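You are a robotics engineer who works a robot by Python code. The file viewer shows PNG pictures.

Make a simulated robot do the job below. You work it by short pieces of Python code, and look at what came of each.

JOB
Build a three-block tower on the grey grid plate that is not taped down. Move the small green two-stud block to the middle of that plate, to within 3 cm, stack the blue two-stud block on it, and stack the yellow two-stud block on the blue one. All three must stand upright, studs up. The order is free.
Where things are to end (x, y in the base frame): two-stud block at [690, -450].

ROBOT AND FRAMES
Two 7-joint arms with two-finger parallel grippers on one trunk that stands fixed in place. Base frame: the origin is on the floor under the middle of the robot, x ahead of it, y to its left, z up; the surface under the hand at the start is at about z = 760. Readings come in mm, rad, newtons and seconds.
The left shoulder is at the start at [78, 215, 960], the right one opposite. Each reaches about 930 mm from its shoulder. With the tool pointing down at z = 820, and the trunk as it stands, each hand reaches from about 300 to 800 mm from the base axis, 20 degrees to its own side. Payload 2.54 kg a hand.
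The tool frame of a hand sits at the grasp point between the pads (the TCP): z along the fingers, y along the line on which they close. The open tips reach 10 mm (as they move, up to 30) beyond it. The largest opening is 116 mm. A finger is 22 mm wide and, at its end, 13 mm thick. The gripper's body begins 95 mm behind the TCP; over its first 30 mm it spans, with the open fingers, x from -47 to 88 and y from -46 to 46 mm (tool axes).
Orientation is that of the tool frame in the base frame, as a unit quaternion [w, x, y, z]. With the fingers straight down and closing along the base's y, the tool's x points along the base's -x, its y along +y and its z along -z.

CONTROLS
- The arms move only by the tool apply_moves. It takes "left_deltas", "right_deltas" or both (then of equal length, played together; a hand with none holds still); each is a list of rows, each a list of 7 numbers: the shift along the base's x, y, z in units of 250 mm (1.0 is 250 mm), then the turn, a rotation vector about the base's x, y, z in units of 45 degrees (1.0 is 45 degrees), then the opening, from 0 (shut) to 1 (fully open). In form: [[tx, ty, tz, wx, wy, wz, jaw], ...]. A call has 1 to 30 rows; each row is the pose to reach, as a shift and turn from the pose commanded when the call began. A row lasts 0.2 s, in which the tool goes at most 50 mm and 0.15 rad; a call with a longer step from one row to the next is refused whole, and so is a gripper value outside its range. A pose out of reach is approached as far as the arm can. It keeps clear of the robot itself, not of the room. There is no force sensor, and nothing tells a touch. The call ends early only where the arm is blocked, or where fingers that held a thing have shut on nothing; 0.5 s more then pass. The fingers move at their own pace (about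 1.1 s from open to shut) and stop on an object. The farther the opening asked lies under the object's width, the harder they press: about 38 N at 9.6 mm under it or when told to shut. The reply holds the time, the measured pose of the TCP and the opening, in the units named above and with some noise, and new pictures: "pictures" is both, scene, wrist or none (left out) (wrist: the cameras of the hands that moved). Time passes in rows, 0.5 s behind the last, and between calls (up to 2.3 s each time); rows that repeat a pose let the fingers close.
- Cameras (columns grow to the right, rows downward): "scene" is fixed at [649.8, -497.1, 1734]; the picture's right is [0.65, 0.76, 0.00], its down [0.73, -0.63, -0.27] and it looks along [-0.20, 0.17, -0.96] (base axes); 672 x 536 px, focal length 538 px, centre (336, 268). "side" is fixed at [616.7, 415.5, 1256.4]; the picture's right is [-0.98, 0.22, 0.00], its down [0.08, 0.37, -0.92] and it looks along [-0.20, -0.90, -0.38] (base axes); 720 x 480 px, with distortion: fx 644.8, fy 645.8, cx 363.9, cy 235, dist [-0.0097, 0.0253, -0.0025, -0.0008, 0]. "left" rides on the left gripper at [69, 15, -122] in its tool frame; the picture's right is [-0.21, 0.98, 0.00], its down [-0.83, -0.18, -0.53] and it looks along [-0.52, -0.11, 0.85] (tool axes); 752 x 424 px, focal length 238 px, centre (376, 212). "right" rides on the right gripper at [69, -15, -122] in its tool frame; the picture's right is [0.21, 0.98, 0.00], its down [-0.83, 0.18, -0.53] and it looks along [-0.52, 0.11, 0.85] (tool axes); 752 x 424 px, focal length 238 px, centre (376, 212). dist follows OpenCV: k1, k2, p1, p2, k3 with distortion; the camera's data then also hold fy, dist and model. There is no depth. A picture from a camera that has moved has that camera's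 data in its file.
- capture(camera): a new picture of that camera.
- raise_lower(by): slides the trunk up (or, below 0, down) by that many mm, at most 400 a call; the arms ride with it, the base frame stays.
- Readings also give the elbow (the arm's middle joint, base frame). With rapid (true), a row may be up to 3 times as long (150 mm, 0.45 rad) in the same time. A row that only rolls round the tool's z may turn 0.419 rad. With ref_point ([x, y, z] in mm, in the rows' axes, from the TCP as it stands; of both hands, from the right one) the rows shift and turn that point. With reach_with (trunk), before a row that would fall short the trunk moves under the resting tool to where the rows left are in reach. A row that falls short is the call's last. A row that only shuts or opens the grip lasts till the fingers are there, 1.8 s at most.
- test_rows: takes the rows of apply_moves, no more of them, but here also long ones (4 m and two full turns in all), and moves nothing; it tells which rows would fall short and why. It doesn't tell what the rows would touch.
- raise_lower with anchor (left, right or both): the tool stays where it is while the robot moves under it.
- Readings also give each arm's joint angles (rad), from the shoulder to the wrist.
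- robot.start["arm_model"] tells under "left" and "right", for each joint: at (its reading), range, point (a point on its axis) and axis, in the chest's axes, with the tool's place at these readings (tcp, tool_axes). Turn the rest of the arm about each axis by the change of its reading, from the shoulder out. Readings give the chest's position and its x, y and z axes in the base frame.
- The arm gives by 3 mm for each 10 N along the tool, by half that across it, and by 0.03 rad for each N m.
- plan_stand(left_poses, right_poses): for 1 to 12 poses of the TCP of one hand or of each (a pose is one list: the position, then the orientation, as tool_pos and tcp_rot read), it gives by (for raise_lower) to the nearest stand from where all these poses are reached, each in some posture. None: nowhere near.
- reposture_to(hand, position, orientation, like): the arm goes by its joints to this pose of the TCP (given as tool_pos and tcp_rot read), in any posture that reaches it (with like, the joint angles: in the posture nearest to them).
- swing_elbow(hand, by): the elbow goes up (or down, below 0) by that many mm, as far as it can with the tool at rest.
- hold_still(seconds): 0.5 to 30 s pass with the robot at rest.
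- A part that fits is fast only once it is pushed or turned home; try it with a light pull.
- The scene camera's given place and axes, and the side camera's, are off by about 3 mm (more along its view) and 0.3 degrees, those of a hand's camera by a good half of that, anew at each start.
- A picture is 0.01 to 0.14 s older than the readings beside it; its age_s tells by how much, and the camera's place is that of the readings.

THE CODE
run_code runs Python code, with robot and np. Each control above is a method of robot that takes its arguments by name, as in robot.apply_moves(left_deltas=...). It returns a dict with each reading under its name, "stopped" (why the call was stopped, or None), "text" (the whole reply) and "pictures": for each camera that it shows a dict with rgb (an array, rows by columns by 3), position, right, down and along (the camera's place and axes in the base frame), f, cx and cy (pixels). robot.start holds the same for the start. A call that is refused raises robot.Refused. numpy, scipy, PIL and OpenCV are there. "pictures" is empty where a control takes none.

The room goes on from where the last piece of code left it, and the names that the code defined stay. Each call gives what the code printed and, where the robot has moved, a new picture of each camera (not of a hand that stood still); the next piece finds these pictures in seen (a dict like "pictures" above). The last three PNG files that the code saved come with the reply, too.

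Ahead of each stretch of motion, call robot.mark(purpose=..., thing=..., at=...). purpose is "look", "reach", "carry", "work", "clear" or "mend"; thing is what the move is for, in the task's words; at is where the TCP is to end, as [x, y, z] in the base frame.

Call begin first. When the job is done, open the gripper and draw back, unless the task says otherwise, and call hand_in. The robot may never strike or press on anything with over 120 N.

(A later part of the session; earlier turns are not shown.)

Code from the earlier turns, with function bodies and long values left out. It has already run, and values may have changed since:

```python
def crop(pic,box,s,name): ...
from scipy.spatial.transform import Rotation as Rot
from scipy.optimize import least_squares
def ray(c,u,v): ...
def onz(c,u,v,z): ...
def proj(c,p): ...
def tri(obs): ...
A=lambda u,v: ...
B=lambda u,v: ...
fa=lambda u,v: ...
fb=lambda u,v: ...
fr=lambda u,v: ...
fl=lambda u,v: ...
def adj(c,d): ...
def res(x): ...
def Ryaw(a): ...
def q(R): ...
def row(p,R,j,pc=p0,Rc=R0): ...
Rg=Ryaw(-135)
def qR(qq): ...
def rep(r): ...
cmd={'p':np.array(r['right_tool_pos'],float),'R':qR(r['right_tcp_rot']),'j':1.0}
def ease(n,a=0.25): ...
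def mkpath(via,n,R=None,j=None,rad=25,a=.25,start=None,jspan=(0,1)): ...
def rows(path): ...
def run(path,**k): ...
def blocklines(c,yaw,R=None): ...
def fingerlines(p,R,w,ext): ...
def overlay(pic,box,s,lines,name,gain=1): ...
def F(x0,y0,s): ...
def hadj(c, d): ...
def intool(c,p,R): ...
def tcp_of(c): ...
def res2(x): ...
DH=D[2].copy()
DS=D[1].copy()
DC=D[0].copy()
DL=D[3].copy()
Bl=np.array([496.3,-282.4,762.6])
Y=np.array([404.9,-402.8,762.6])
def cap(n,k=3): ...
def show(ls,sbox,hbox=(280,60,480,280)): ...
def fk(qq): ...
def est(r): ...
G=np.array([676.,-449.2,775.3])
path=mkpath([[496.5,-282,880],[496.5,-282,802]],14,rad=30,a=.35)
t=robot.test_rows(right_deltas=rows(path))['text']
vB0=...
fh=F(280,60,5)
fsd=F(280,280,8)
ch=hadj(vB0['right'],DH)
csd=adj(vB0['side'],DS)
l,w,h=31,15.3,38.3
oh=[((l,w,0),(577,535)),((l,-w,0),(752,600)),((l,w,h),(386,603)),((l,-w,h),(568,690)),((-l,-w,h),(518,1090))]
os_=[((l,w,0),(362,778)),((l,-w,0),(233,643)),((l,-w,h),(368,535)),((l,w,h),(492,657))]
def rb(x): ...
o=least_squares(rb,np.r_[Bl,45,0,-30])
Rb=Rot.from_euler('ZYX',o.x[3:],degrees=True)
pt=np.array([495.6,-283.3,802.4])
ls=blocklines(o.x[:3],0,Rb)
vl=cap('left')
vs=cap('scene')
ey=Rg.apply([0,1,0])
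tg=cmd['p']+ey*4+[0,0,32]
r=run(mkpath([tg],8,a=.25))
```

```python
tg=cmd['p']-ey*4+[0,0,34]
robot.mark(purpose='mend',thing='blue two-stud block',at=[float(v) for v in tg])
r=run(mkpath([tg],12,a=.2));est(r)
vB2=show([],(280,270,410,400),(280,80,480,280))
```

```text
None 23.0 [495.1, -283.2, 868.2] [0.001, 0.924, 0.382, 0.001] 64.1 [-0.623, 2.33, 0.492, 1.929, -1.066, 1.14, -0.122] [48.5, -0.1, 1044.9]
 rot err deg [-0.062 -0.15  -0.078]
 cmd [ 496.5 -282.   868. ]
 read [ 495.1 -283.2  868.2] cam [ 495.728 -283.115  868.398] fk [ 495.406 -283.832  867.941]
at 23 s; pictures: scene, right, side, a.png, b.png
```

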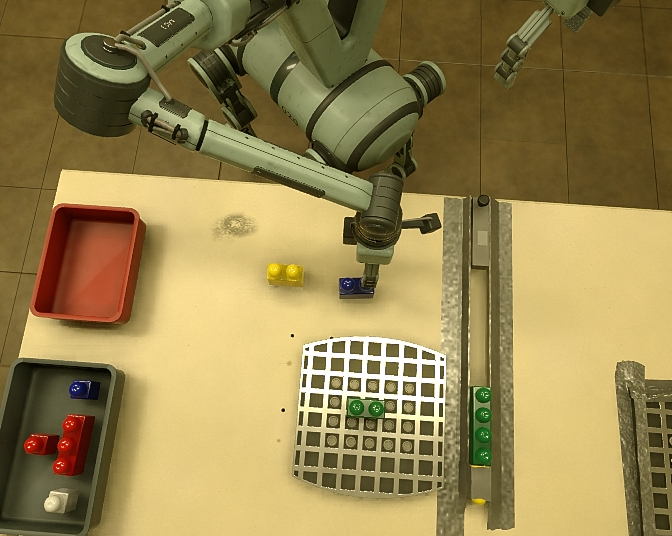

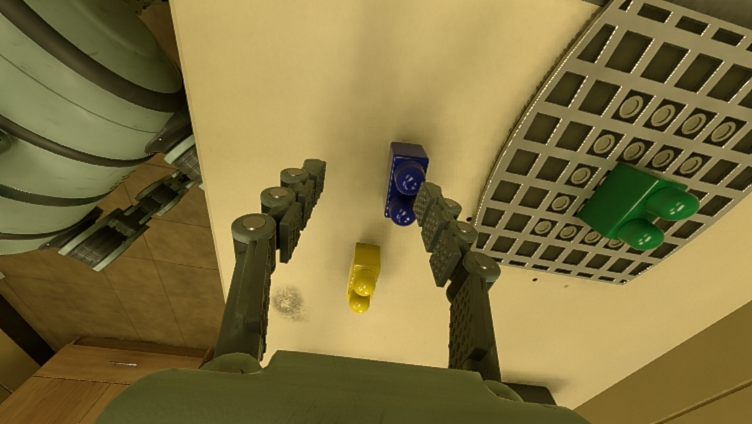

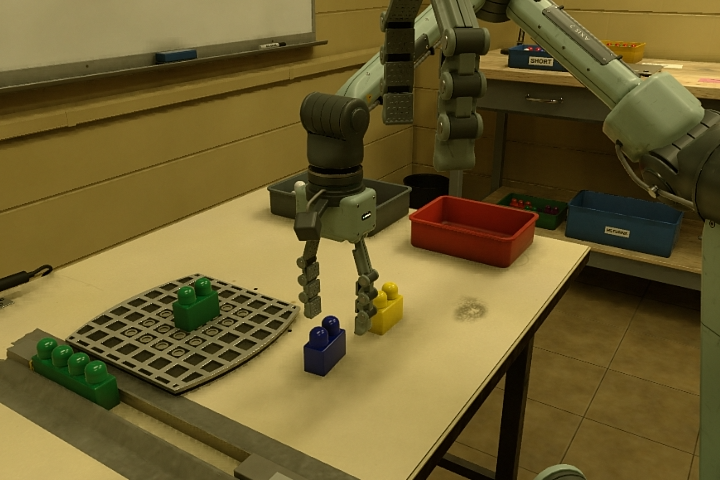

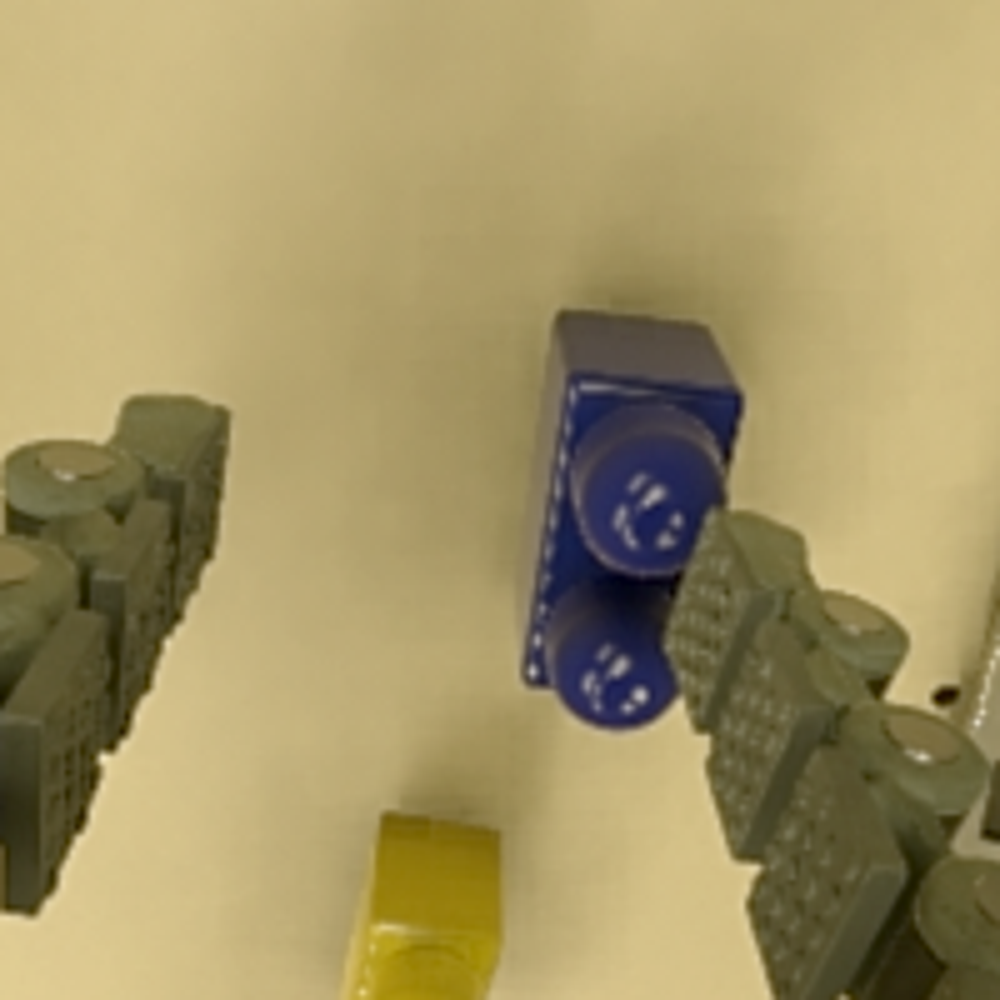

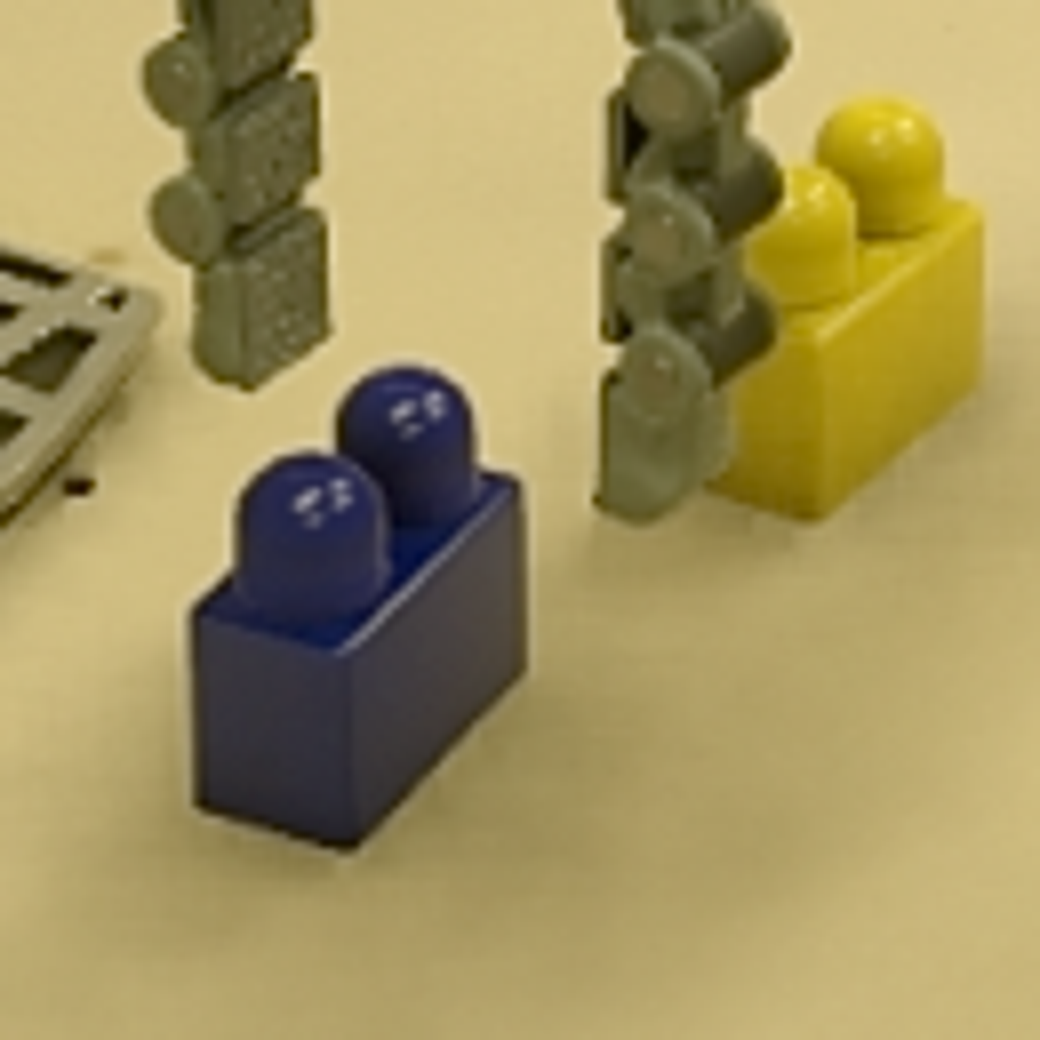

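```python
fh=F(280,80,5);fsd=F(280,270,8)
ch=hadj(vB2['right'],DH);csd=adj(vB2['side'],DS)
l,w,h=30.5,15,38.3
oh=[((l,w,0),(559,309)),((l,-w,0),(706,323)),((l,w,h),(568,374)),((l,-w,h),(746,391)),((-l,w,h),(523,686)),((16,0,51),(649,497)),((-16,0,51),(616,661))]
os_=[((l,w,0),(351,856)),((l,-w,0),(194,806)),((l,-w,h),(190,606)),((l,w,h),(345,652)),((-l,w,h),(523,477)),((-l,w,0),(529,670)),((16,0,51),(311,526)),((-16,0,51),(405,435))]
def fitup(obs,x0):
    def f(x):
        R=Rot.from_euler('z',x[3],degrees=True)
        return np.concatenate([proj(c,R.apply(p)+x[:3])[0]-ff(*o) for c,ff,oo in obs for p,o in oo])
    o=least_squares(f,x0);print(o.x,np.abs(o.fun).max());return o.x
xb=fitup([(ch,fh,oh),(csd,fsd,os_)],[507,-320,762,52])
Bl=xb[:3]
ls=blocklines(Bl,xb[3])+blocklines(G,45)+blocklines(Y,45)
overlay(adj(cap('scene'),DC),(250,240,420,440),6,ls,'a.png',1.3)
overlay(ch,(320,120,720,330),4,ls,'b.png',1.3)
```

```text
[ 507.145 -319.498  763.611   51.536] 0.8501341540049907
at 23 s; pictures: a.png, b.png
```

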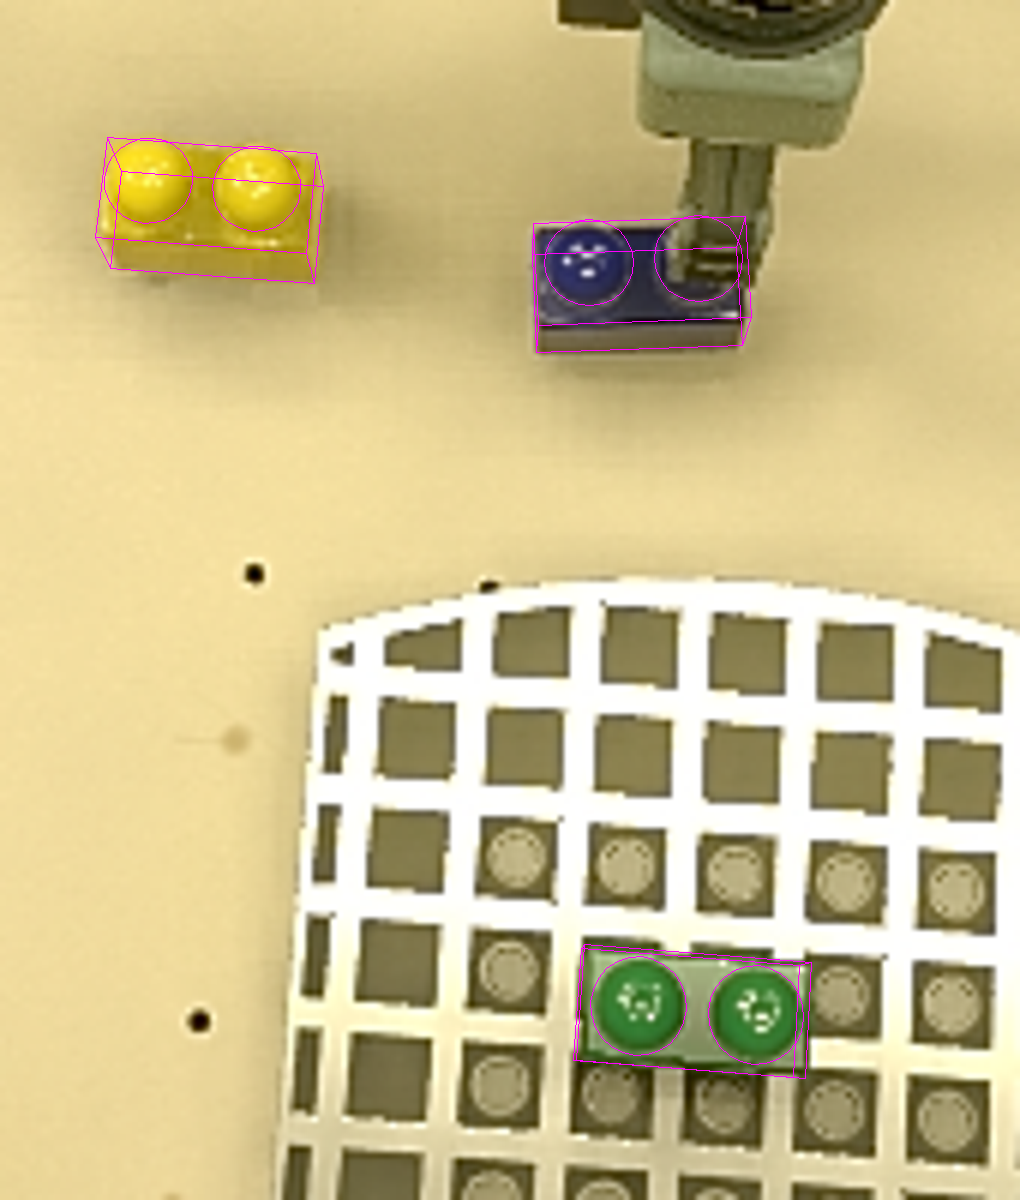

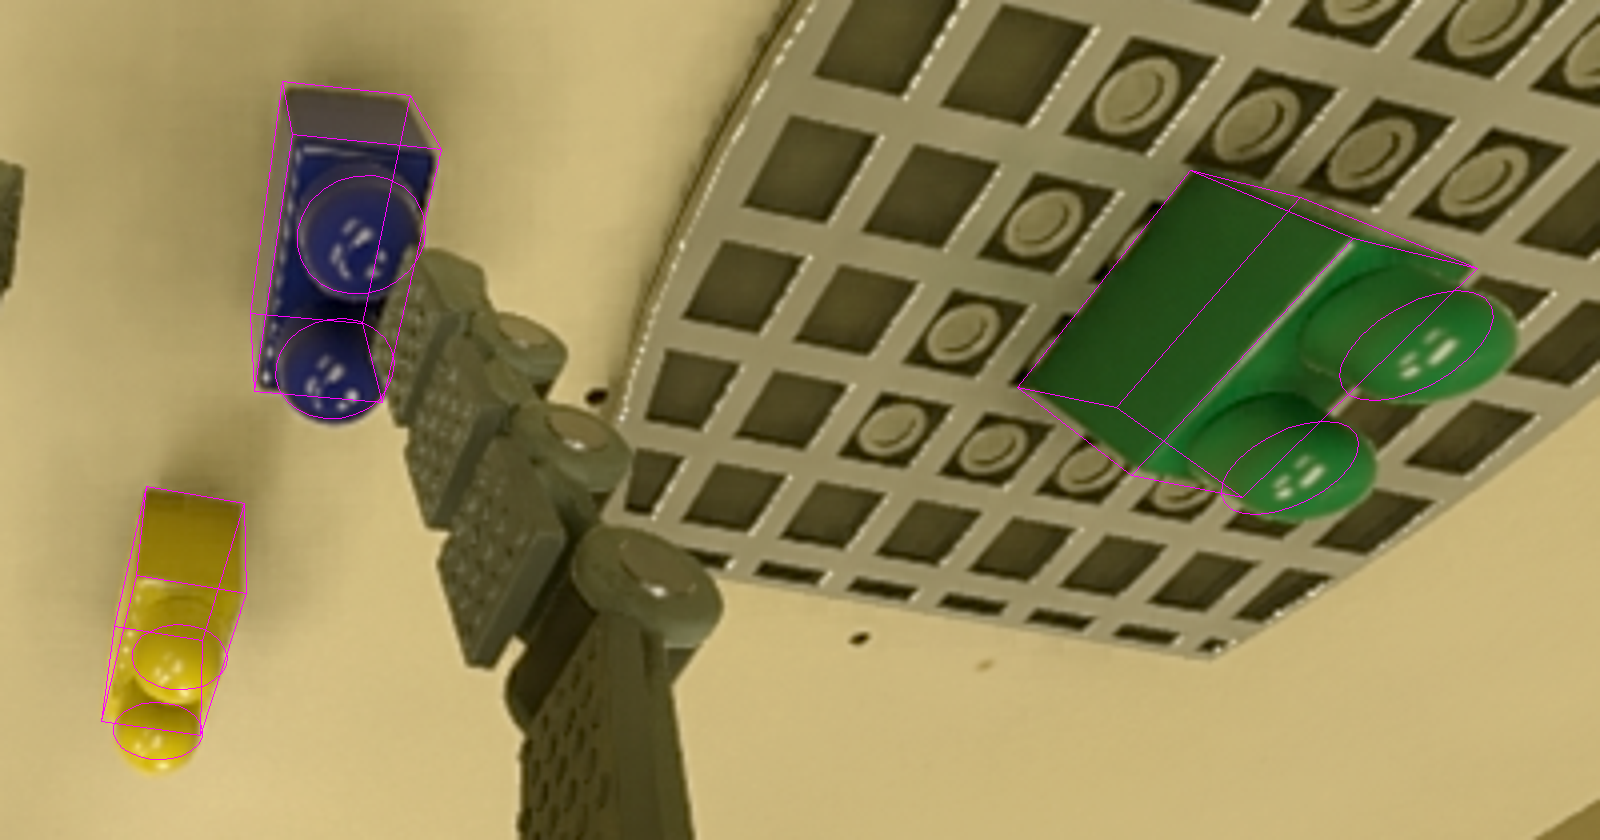

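```python
cmd['p']=np.array([495.4,-283.3,868.3])
def cmask(pic,col,box):
    a=pic['rgb'][box[1]:box[3],box[0]:box[2]].astype(float);R_,G_,B_=a[...,0],a[...,1],a[...,2]
    m={'b':(B_>0.8*G_),'y':(B_<0.25*G_)&(R_>G_)&(R_>70),'g':(G_>1.4*R_)}[col]
    yy,xx=np.nonzero(m);return np.array([xx.mean()+box[0],yy.mean()+box[1],m.sum()])
m0=cmask(vB2['side'],'b',(270,345,400,400))
Rb_=Ryaw(-135+6.5)
robot.mark(purpose='reach',thing='blue two-stud block',at=[507.1,-319.5,802])
r=run(mkpath([[507.1,-319.5,860]],4,R=Rb_,a=.4));est(r)
m1=cmask(cap('side'),'b',(270,345,400,400));print(m0,m1)
if np.abs(m0-m1)[:2].max()<1:
    r=run(mkpath([[507.1,-319.5,802]],6,a=.35));est(r)
vB3=show(blocklines(Bl,xb[3]),(270,270,400,400))
```

```text
None 24.2 [506.7, -319.9, 859.5] [0.001, 0.9, 0.435, 0.001] 64.1 [-0.644, 2.269, 0.471, 1.866, -1.101, 1.161, -0.321] [48.5, -0.1, 1044.9]
 rot err deg [-0.062 -0.15   6.592]
 cmd [ 507.1 -319.5  860. ]
 read [ 506.7 -319.9  859.5] cam [ 510.611 -319.667  859.579] fk [ 507.112 -319.429  858.623]
[321.247 357.1   884.   ] [321.461 357.059 895.   ]
None 25.9 [506.7, -319.9, 800.0] [0.002, 0.901, 0.435, 0.0] 64.1 [-0.763, 2.278, 0.449, 1.876, -1.18, 1.037, -0.281] [48.7, -0.4, 1043.8]
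 rot err deg [-0.212 -0.088  6.542]
 cmd [ 507.1 -319.5  802. ]
 read [ 506.7 -319.9  800. ] cam [ 508.123 -319.571  800.133] fk [ 507.468 -320.068  799.65 ]
at 26 s; pictures: scene, right, side, a.png, b.png
```

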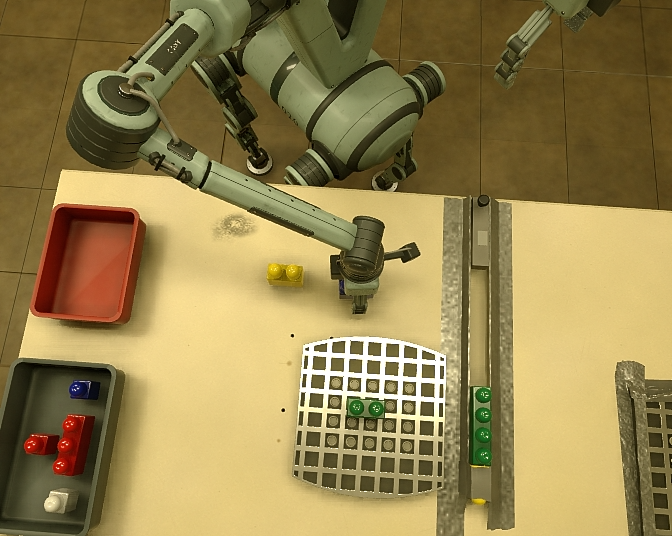

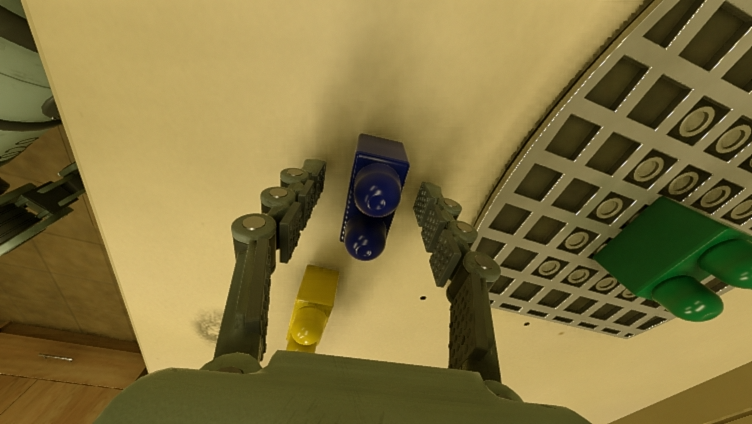

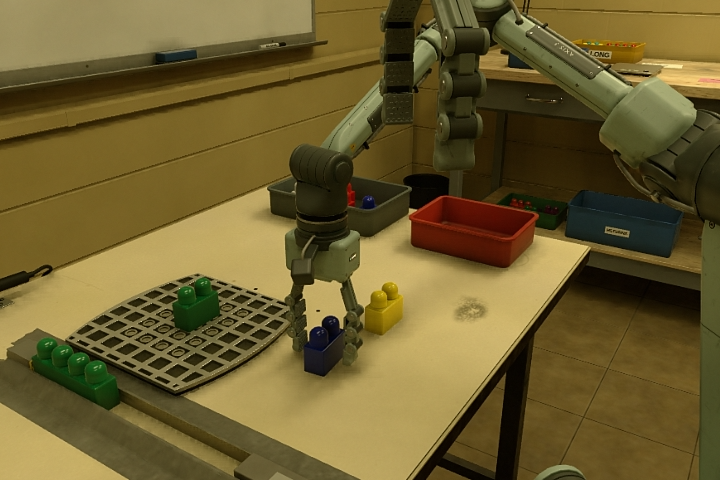

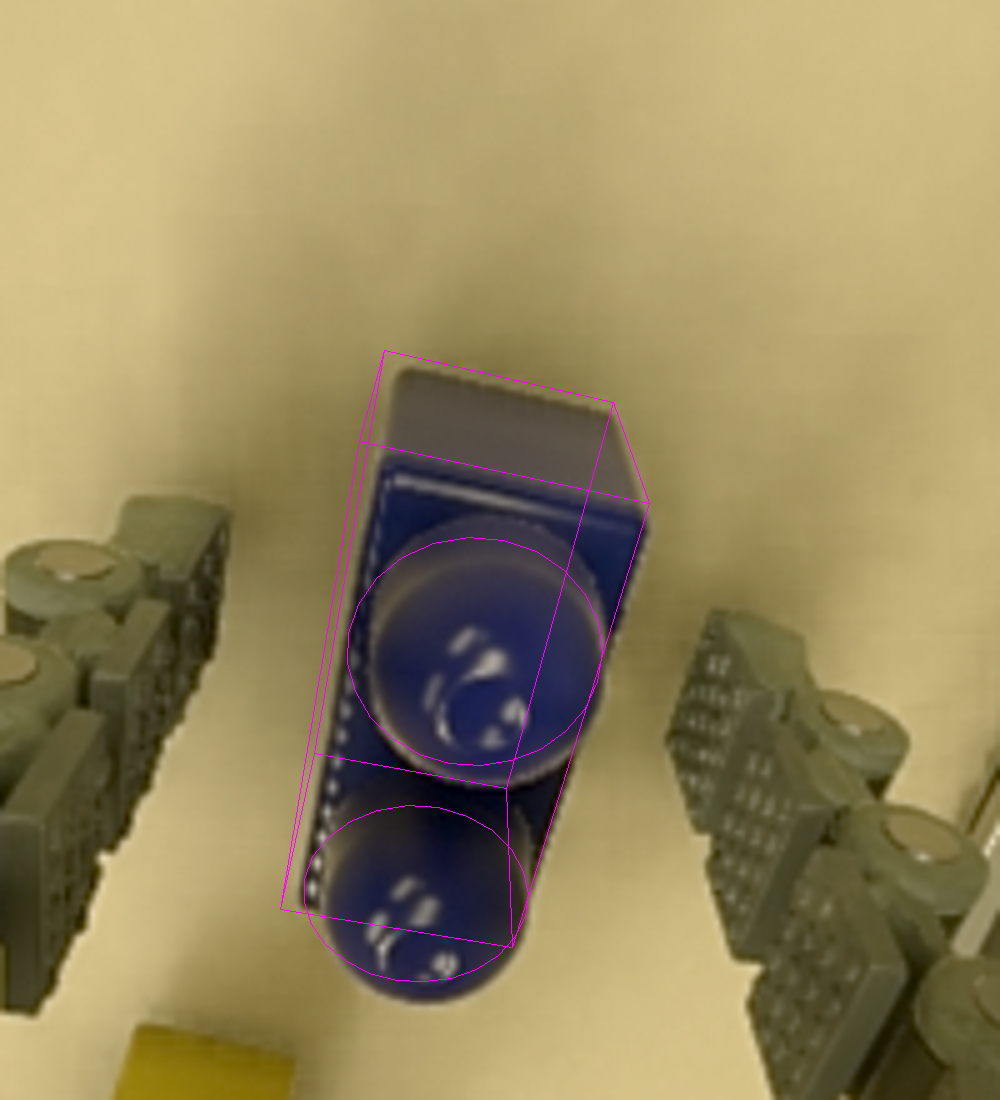

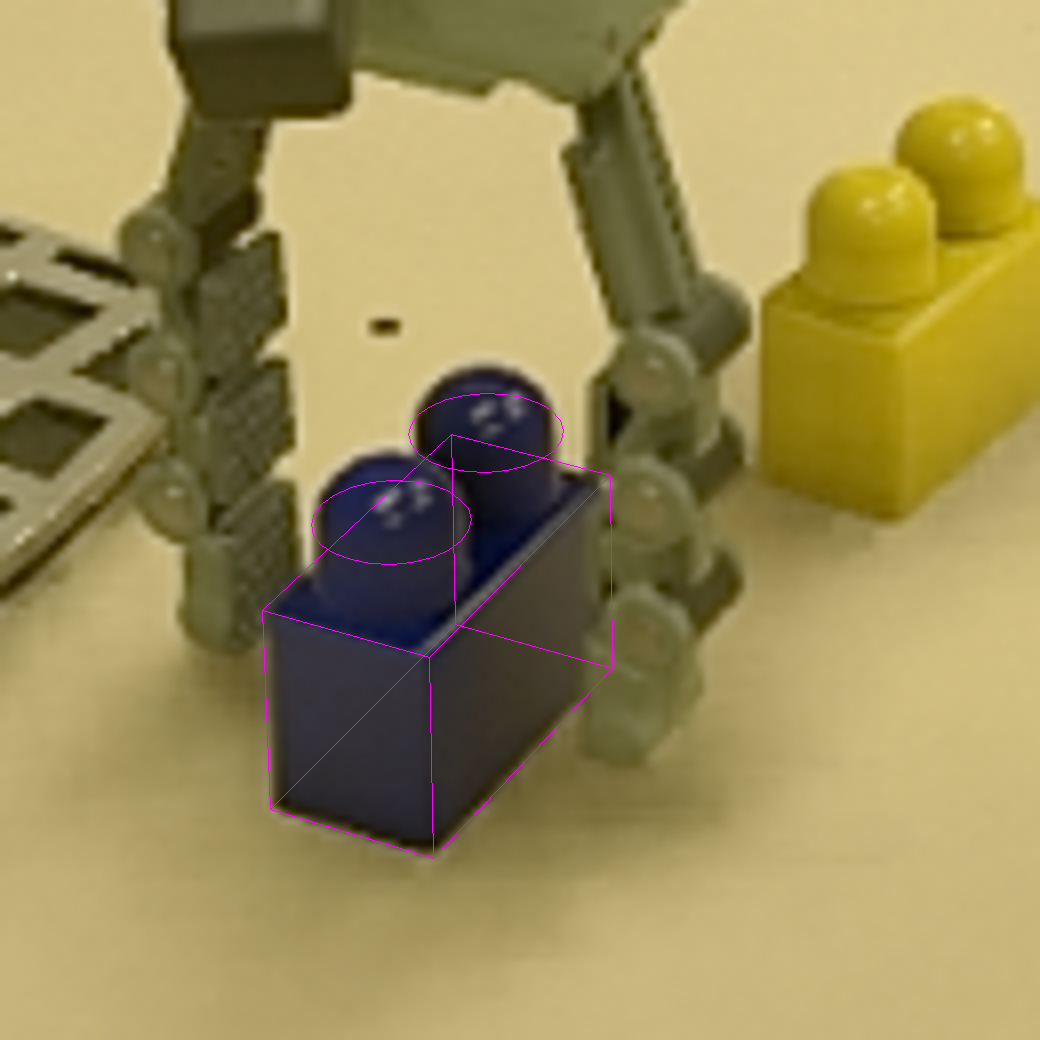

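```python
r=run([dict(cmd,j=.15)]);est(r);vB4=r['pictures']
if 28<r['right_width']<34:
    robot.mark(purpose='carry',thing='blue two-stud block',at=[676,-449,851])
    path=mkpath([[507.1,-319.5,850],[600,-392,905],[676.2,-448.8,908],[676.2,-448.8,887]],17,R=Rg,rad=30,a=.35)
    t=robot.test_rows(right_deltas=rows(path))['text'];print(t)
    if 'every row' in t:
        r=run(path);p=est(r)
        vB5=show(blocklines(G,45)+blocklines(np.r_[G[:2],p[2]-37.3],45),(130,210,260,345))
```

```text
None 26.8 [506.7, -319.8, 800.0] [0.002, 0.901, 0.435, 0.0] 31.2 [-0.763, 2.278, 0.449, 1.878, -1.18, 1.037, -0.279] [48.7, -0.4, 1043.8]
 rot err deg [-0.212 -0.088  6.542]
 cmd [ 507.1 -319.5  802. ]
 read [ 506.7 -319.8  800. ] cam [ 508.063 -319.442  800.208] fk [ 506.751 -319.537  799.403]
every row is in reach
None 30.5 [675.1, -450.2, 886.6] [0.002, 0.923, 0.384, 0.0] 31.2 [-1.079, 2.498, 0.611, 0.848, -0.848, 1.396, -0.841] [48.8, -0.5, 1043.8]
 rot err deg [-0.212 -0.088  0.178]
 cmd [ 676.2 -448.8  887. ]
 read [ 675.1 -450.2  886.6] cam [ 678.159 -449.354  886.264] fk [ 676.395 -449.785  885.252]
at 30 s; pictures: scene, right, side, a.png, b.png
```

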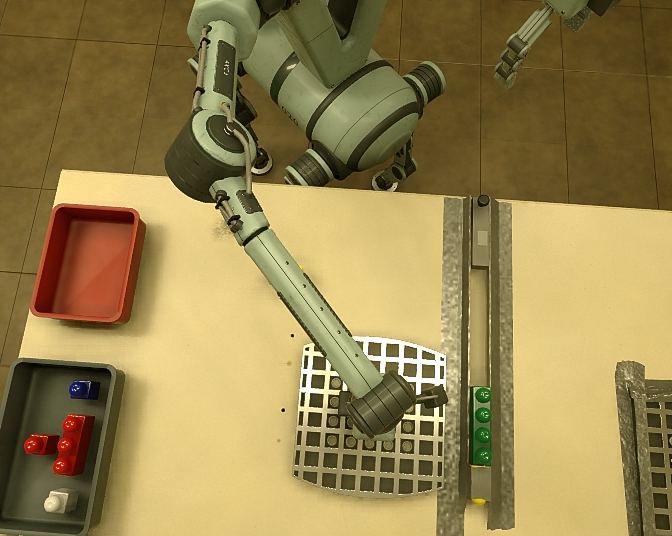

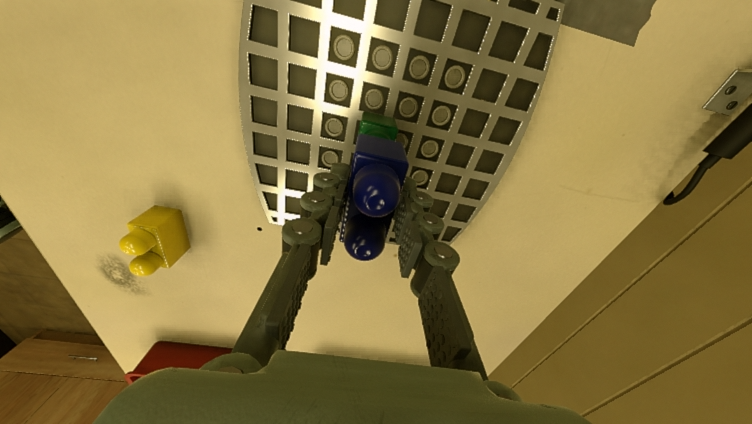

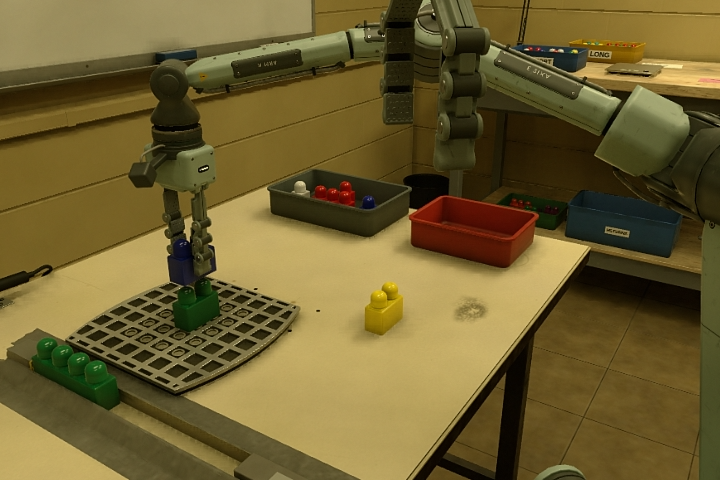

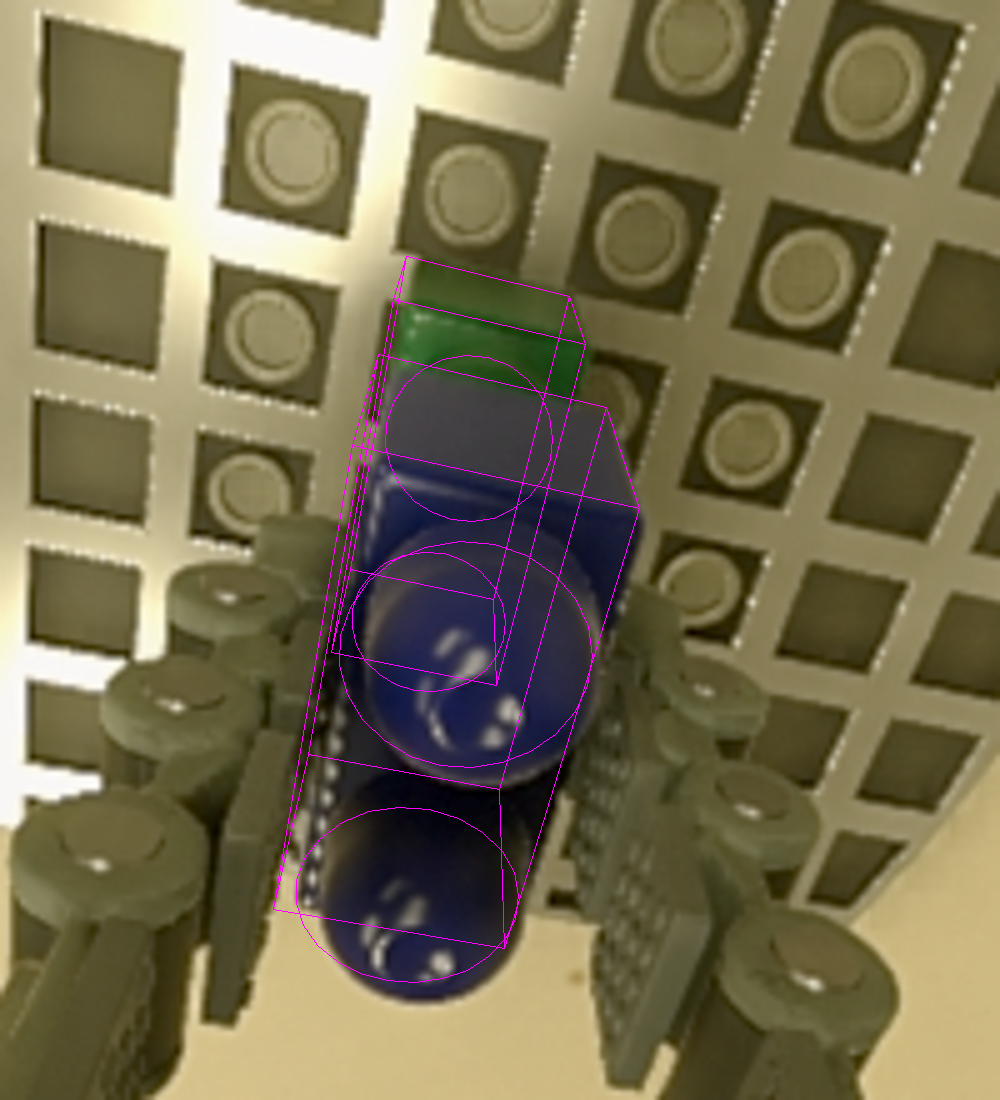

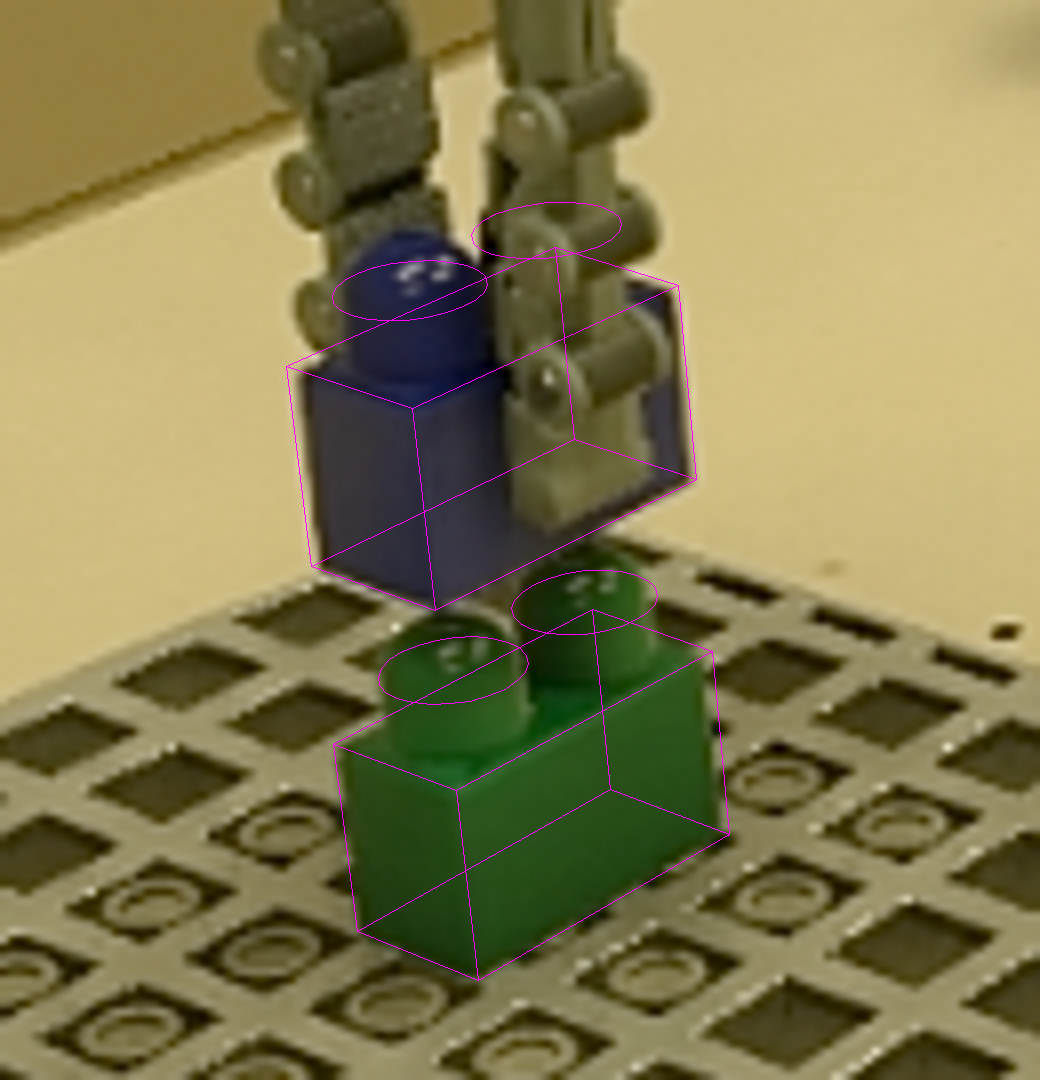

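```python
robot.mark(purpose='carry',thing='blue two-stud block',at=[676.2,-448.2,848])
r=run(mkpath([[676.2,-448.2,876],[676.2,-448.2,848]],9,a=.3));p=est(r)
vB6=show(blocklines(G,45)+blocklines(G+[0,0,38.3],45),(130,210,260,345))
```

```text
None 32.4 [677.2, -447.7, 855.6] [0.002, 0.924, 0.383, 0.002] 31.2 [-1.129, 2.498, 0.606, 0.855, -0.843, 1.34, -0.84] [46.4, 1.0, 1044.2]
 rot err deg [-0.124 -0.299  0.028]
 cmd [ 676.2 -448.2  848. ]
 read [ 677.2 -447.7  855.6] cam [ 678.813 -447.768  856.765] fk [ 676.354 -447.435  853.207]
at 32 s; pictures: scene, right, side, a.png, b.png
```

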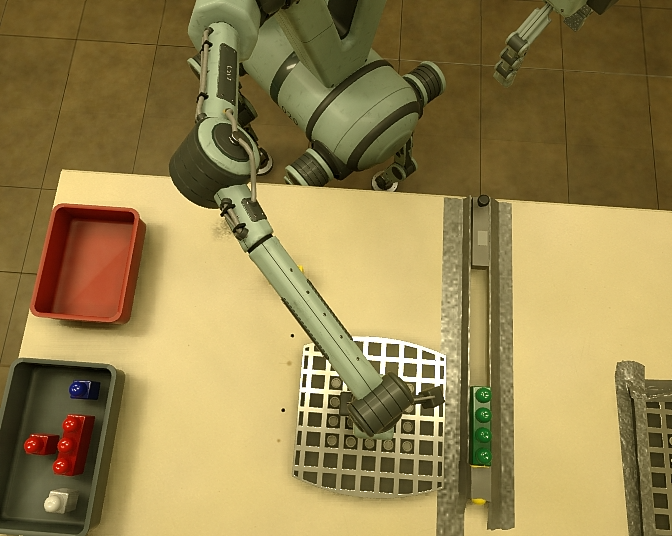

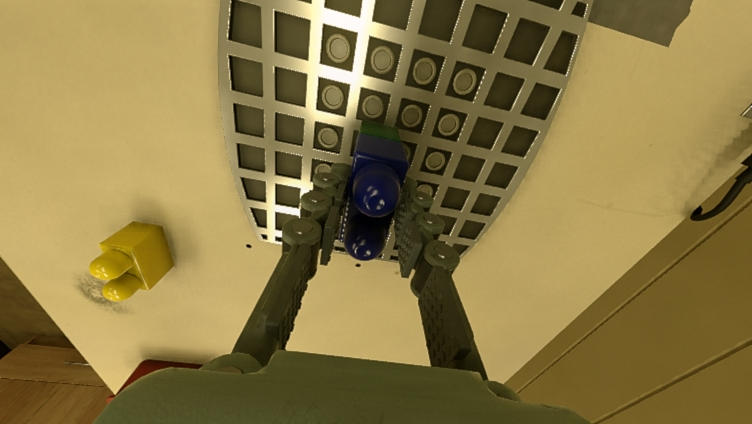

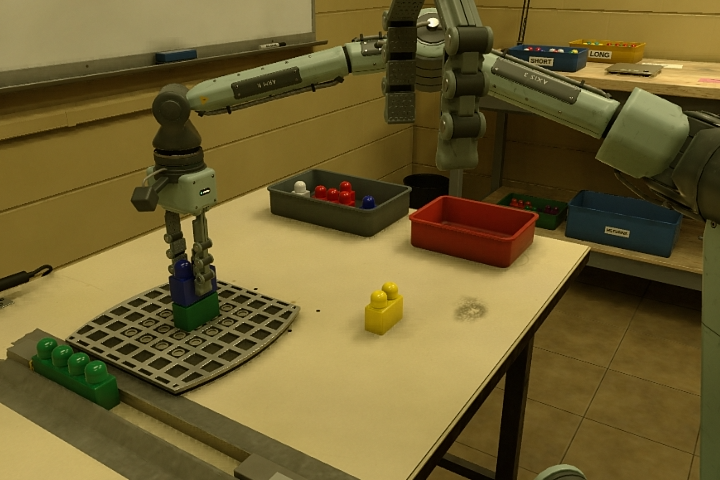

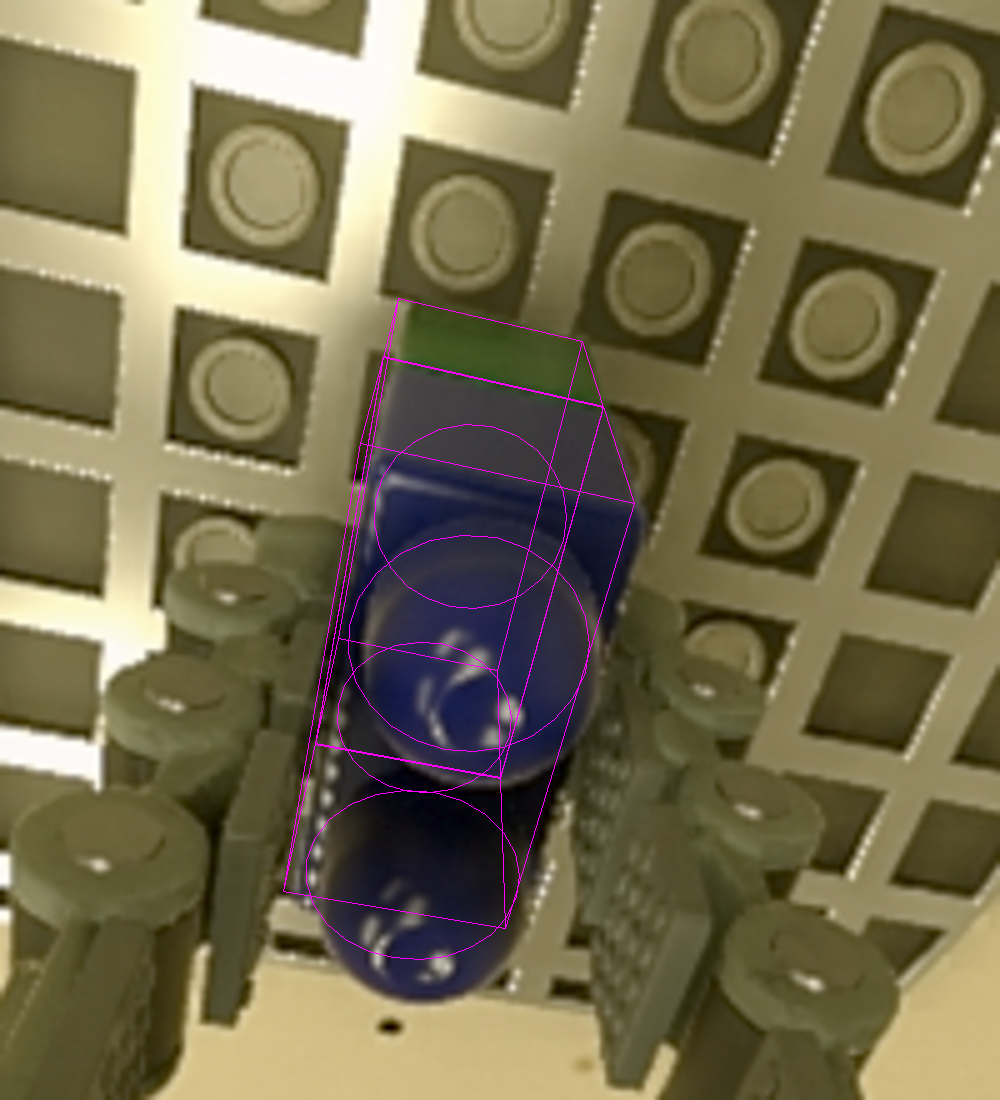

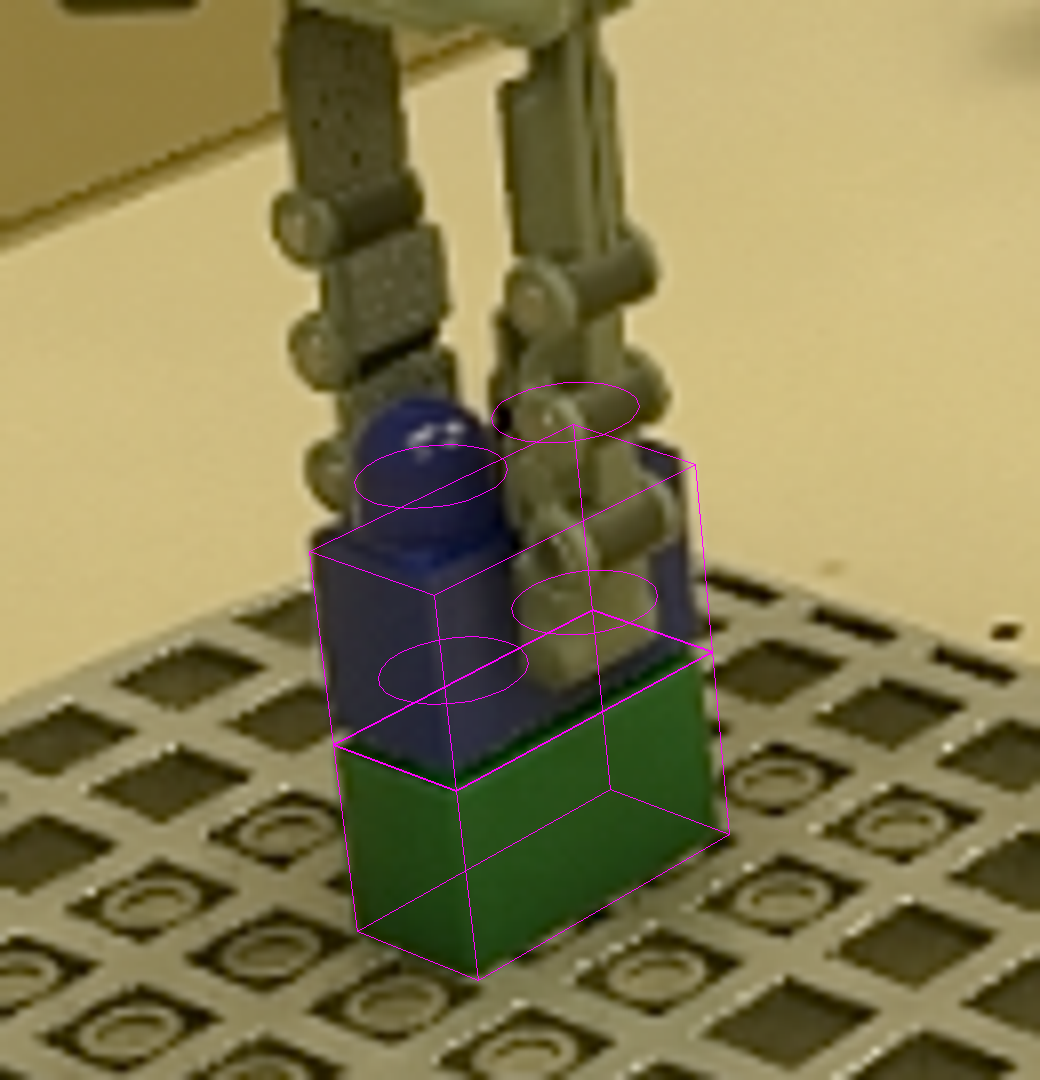

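```python
robot.mark(purpose='work',thing='blue two-stud block',at=[676.2,-448.5,851])
r=run(mkpath([[675.6,-448.8,842]],4,a=.3));p=est(r)
vB7=show(blocklines(G,45)+blocklines(G+[0,0,38.3],45),(130,210,260,345))
overlay(vB7['side'],(150,240,240,345),10,[],'c.png',1.6)
```

```text
None 33.3 [676.9, -447.6, 855.5] [0.005, 0.924, 0.383, 0.004] 31.2 [-1.126, 2.494, 0.604, 0.864, -0.845, 1.33, -0.834] [45.8, 0.9, 1045.0]
 rot err deg [-0.354 -0.643  0.028]
 cmd [ 675.6 -448.8  842. ]
 read [ 676.9 -447.6  855.5] cam [ 677.528 -447.72   854.68 ] fk [ 675.858 -447.902  853.001]
at 33 s; pictures: scene, side, a.png, b.png, c.png
```

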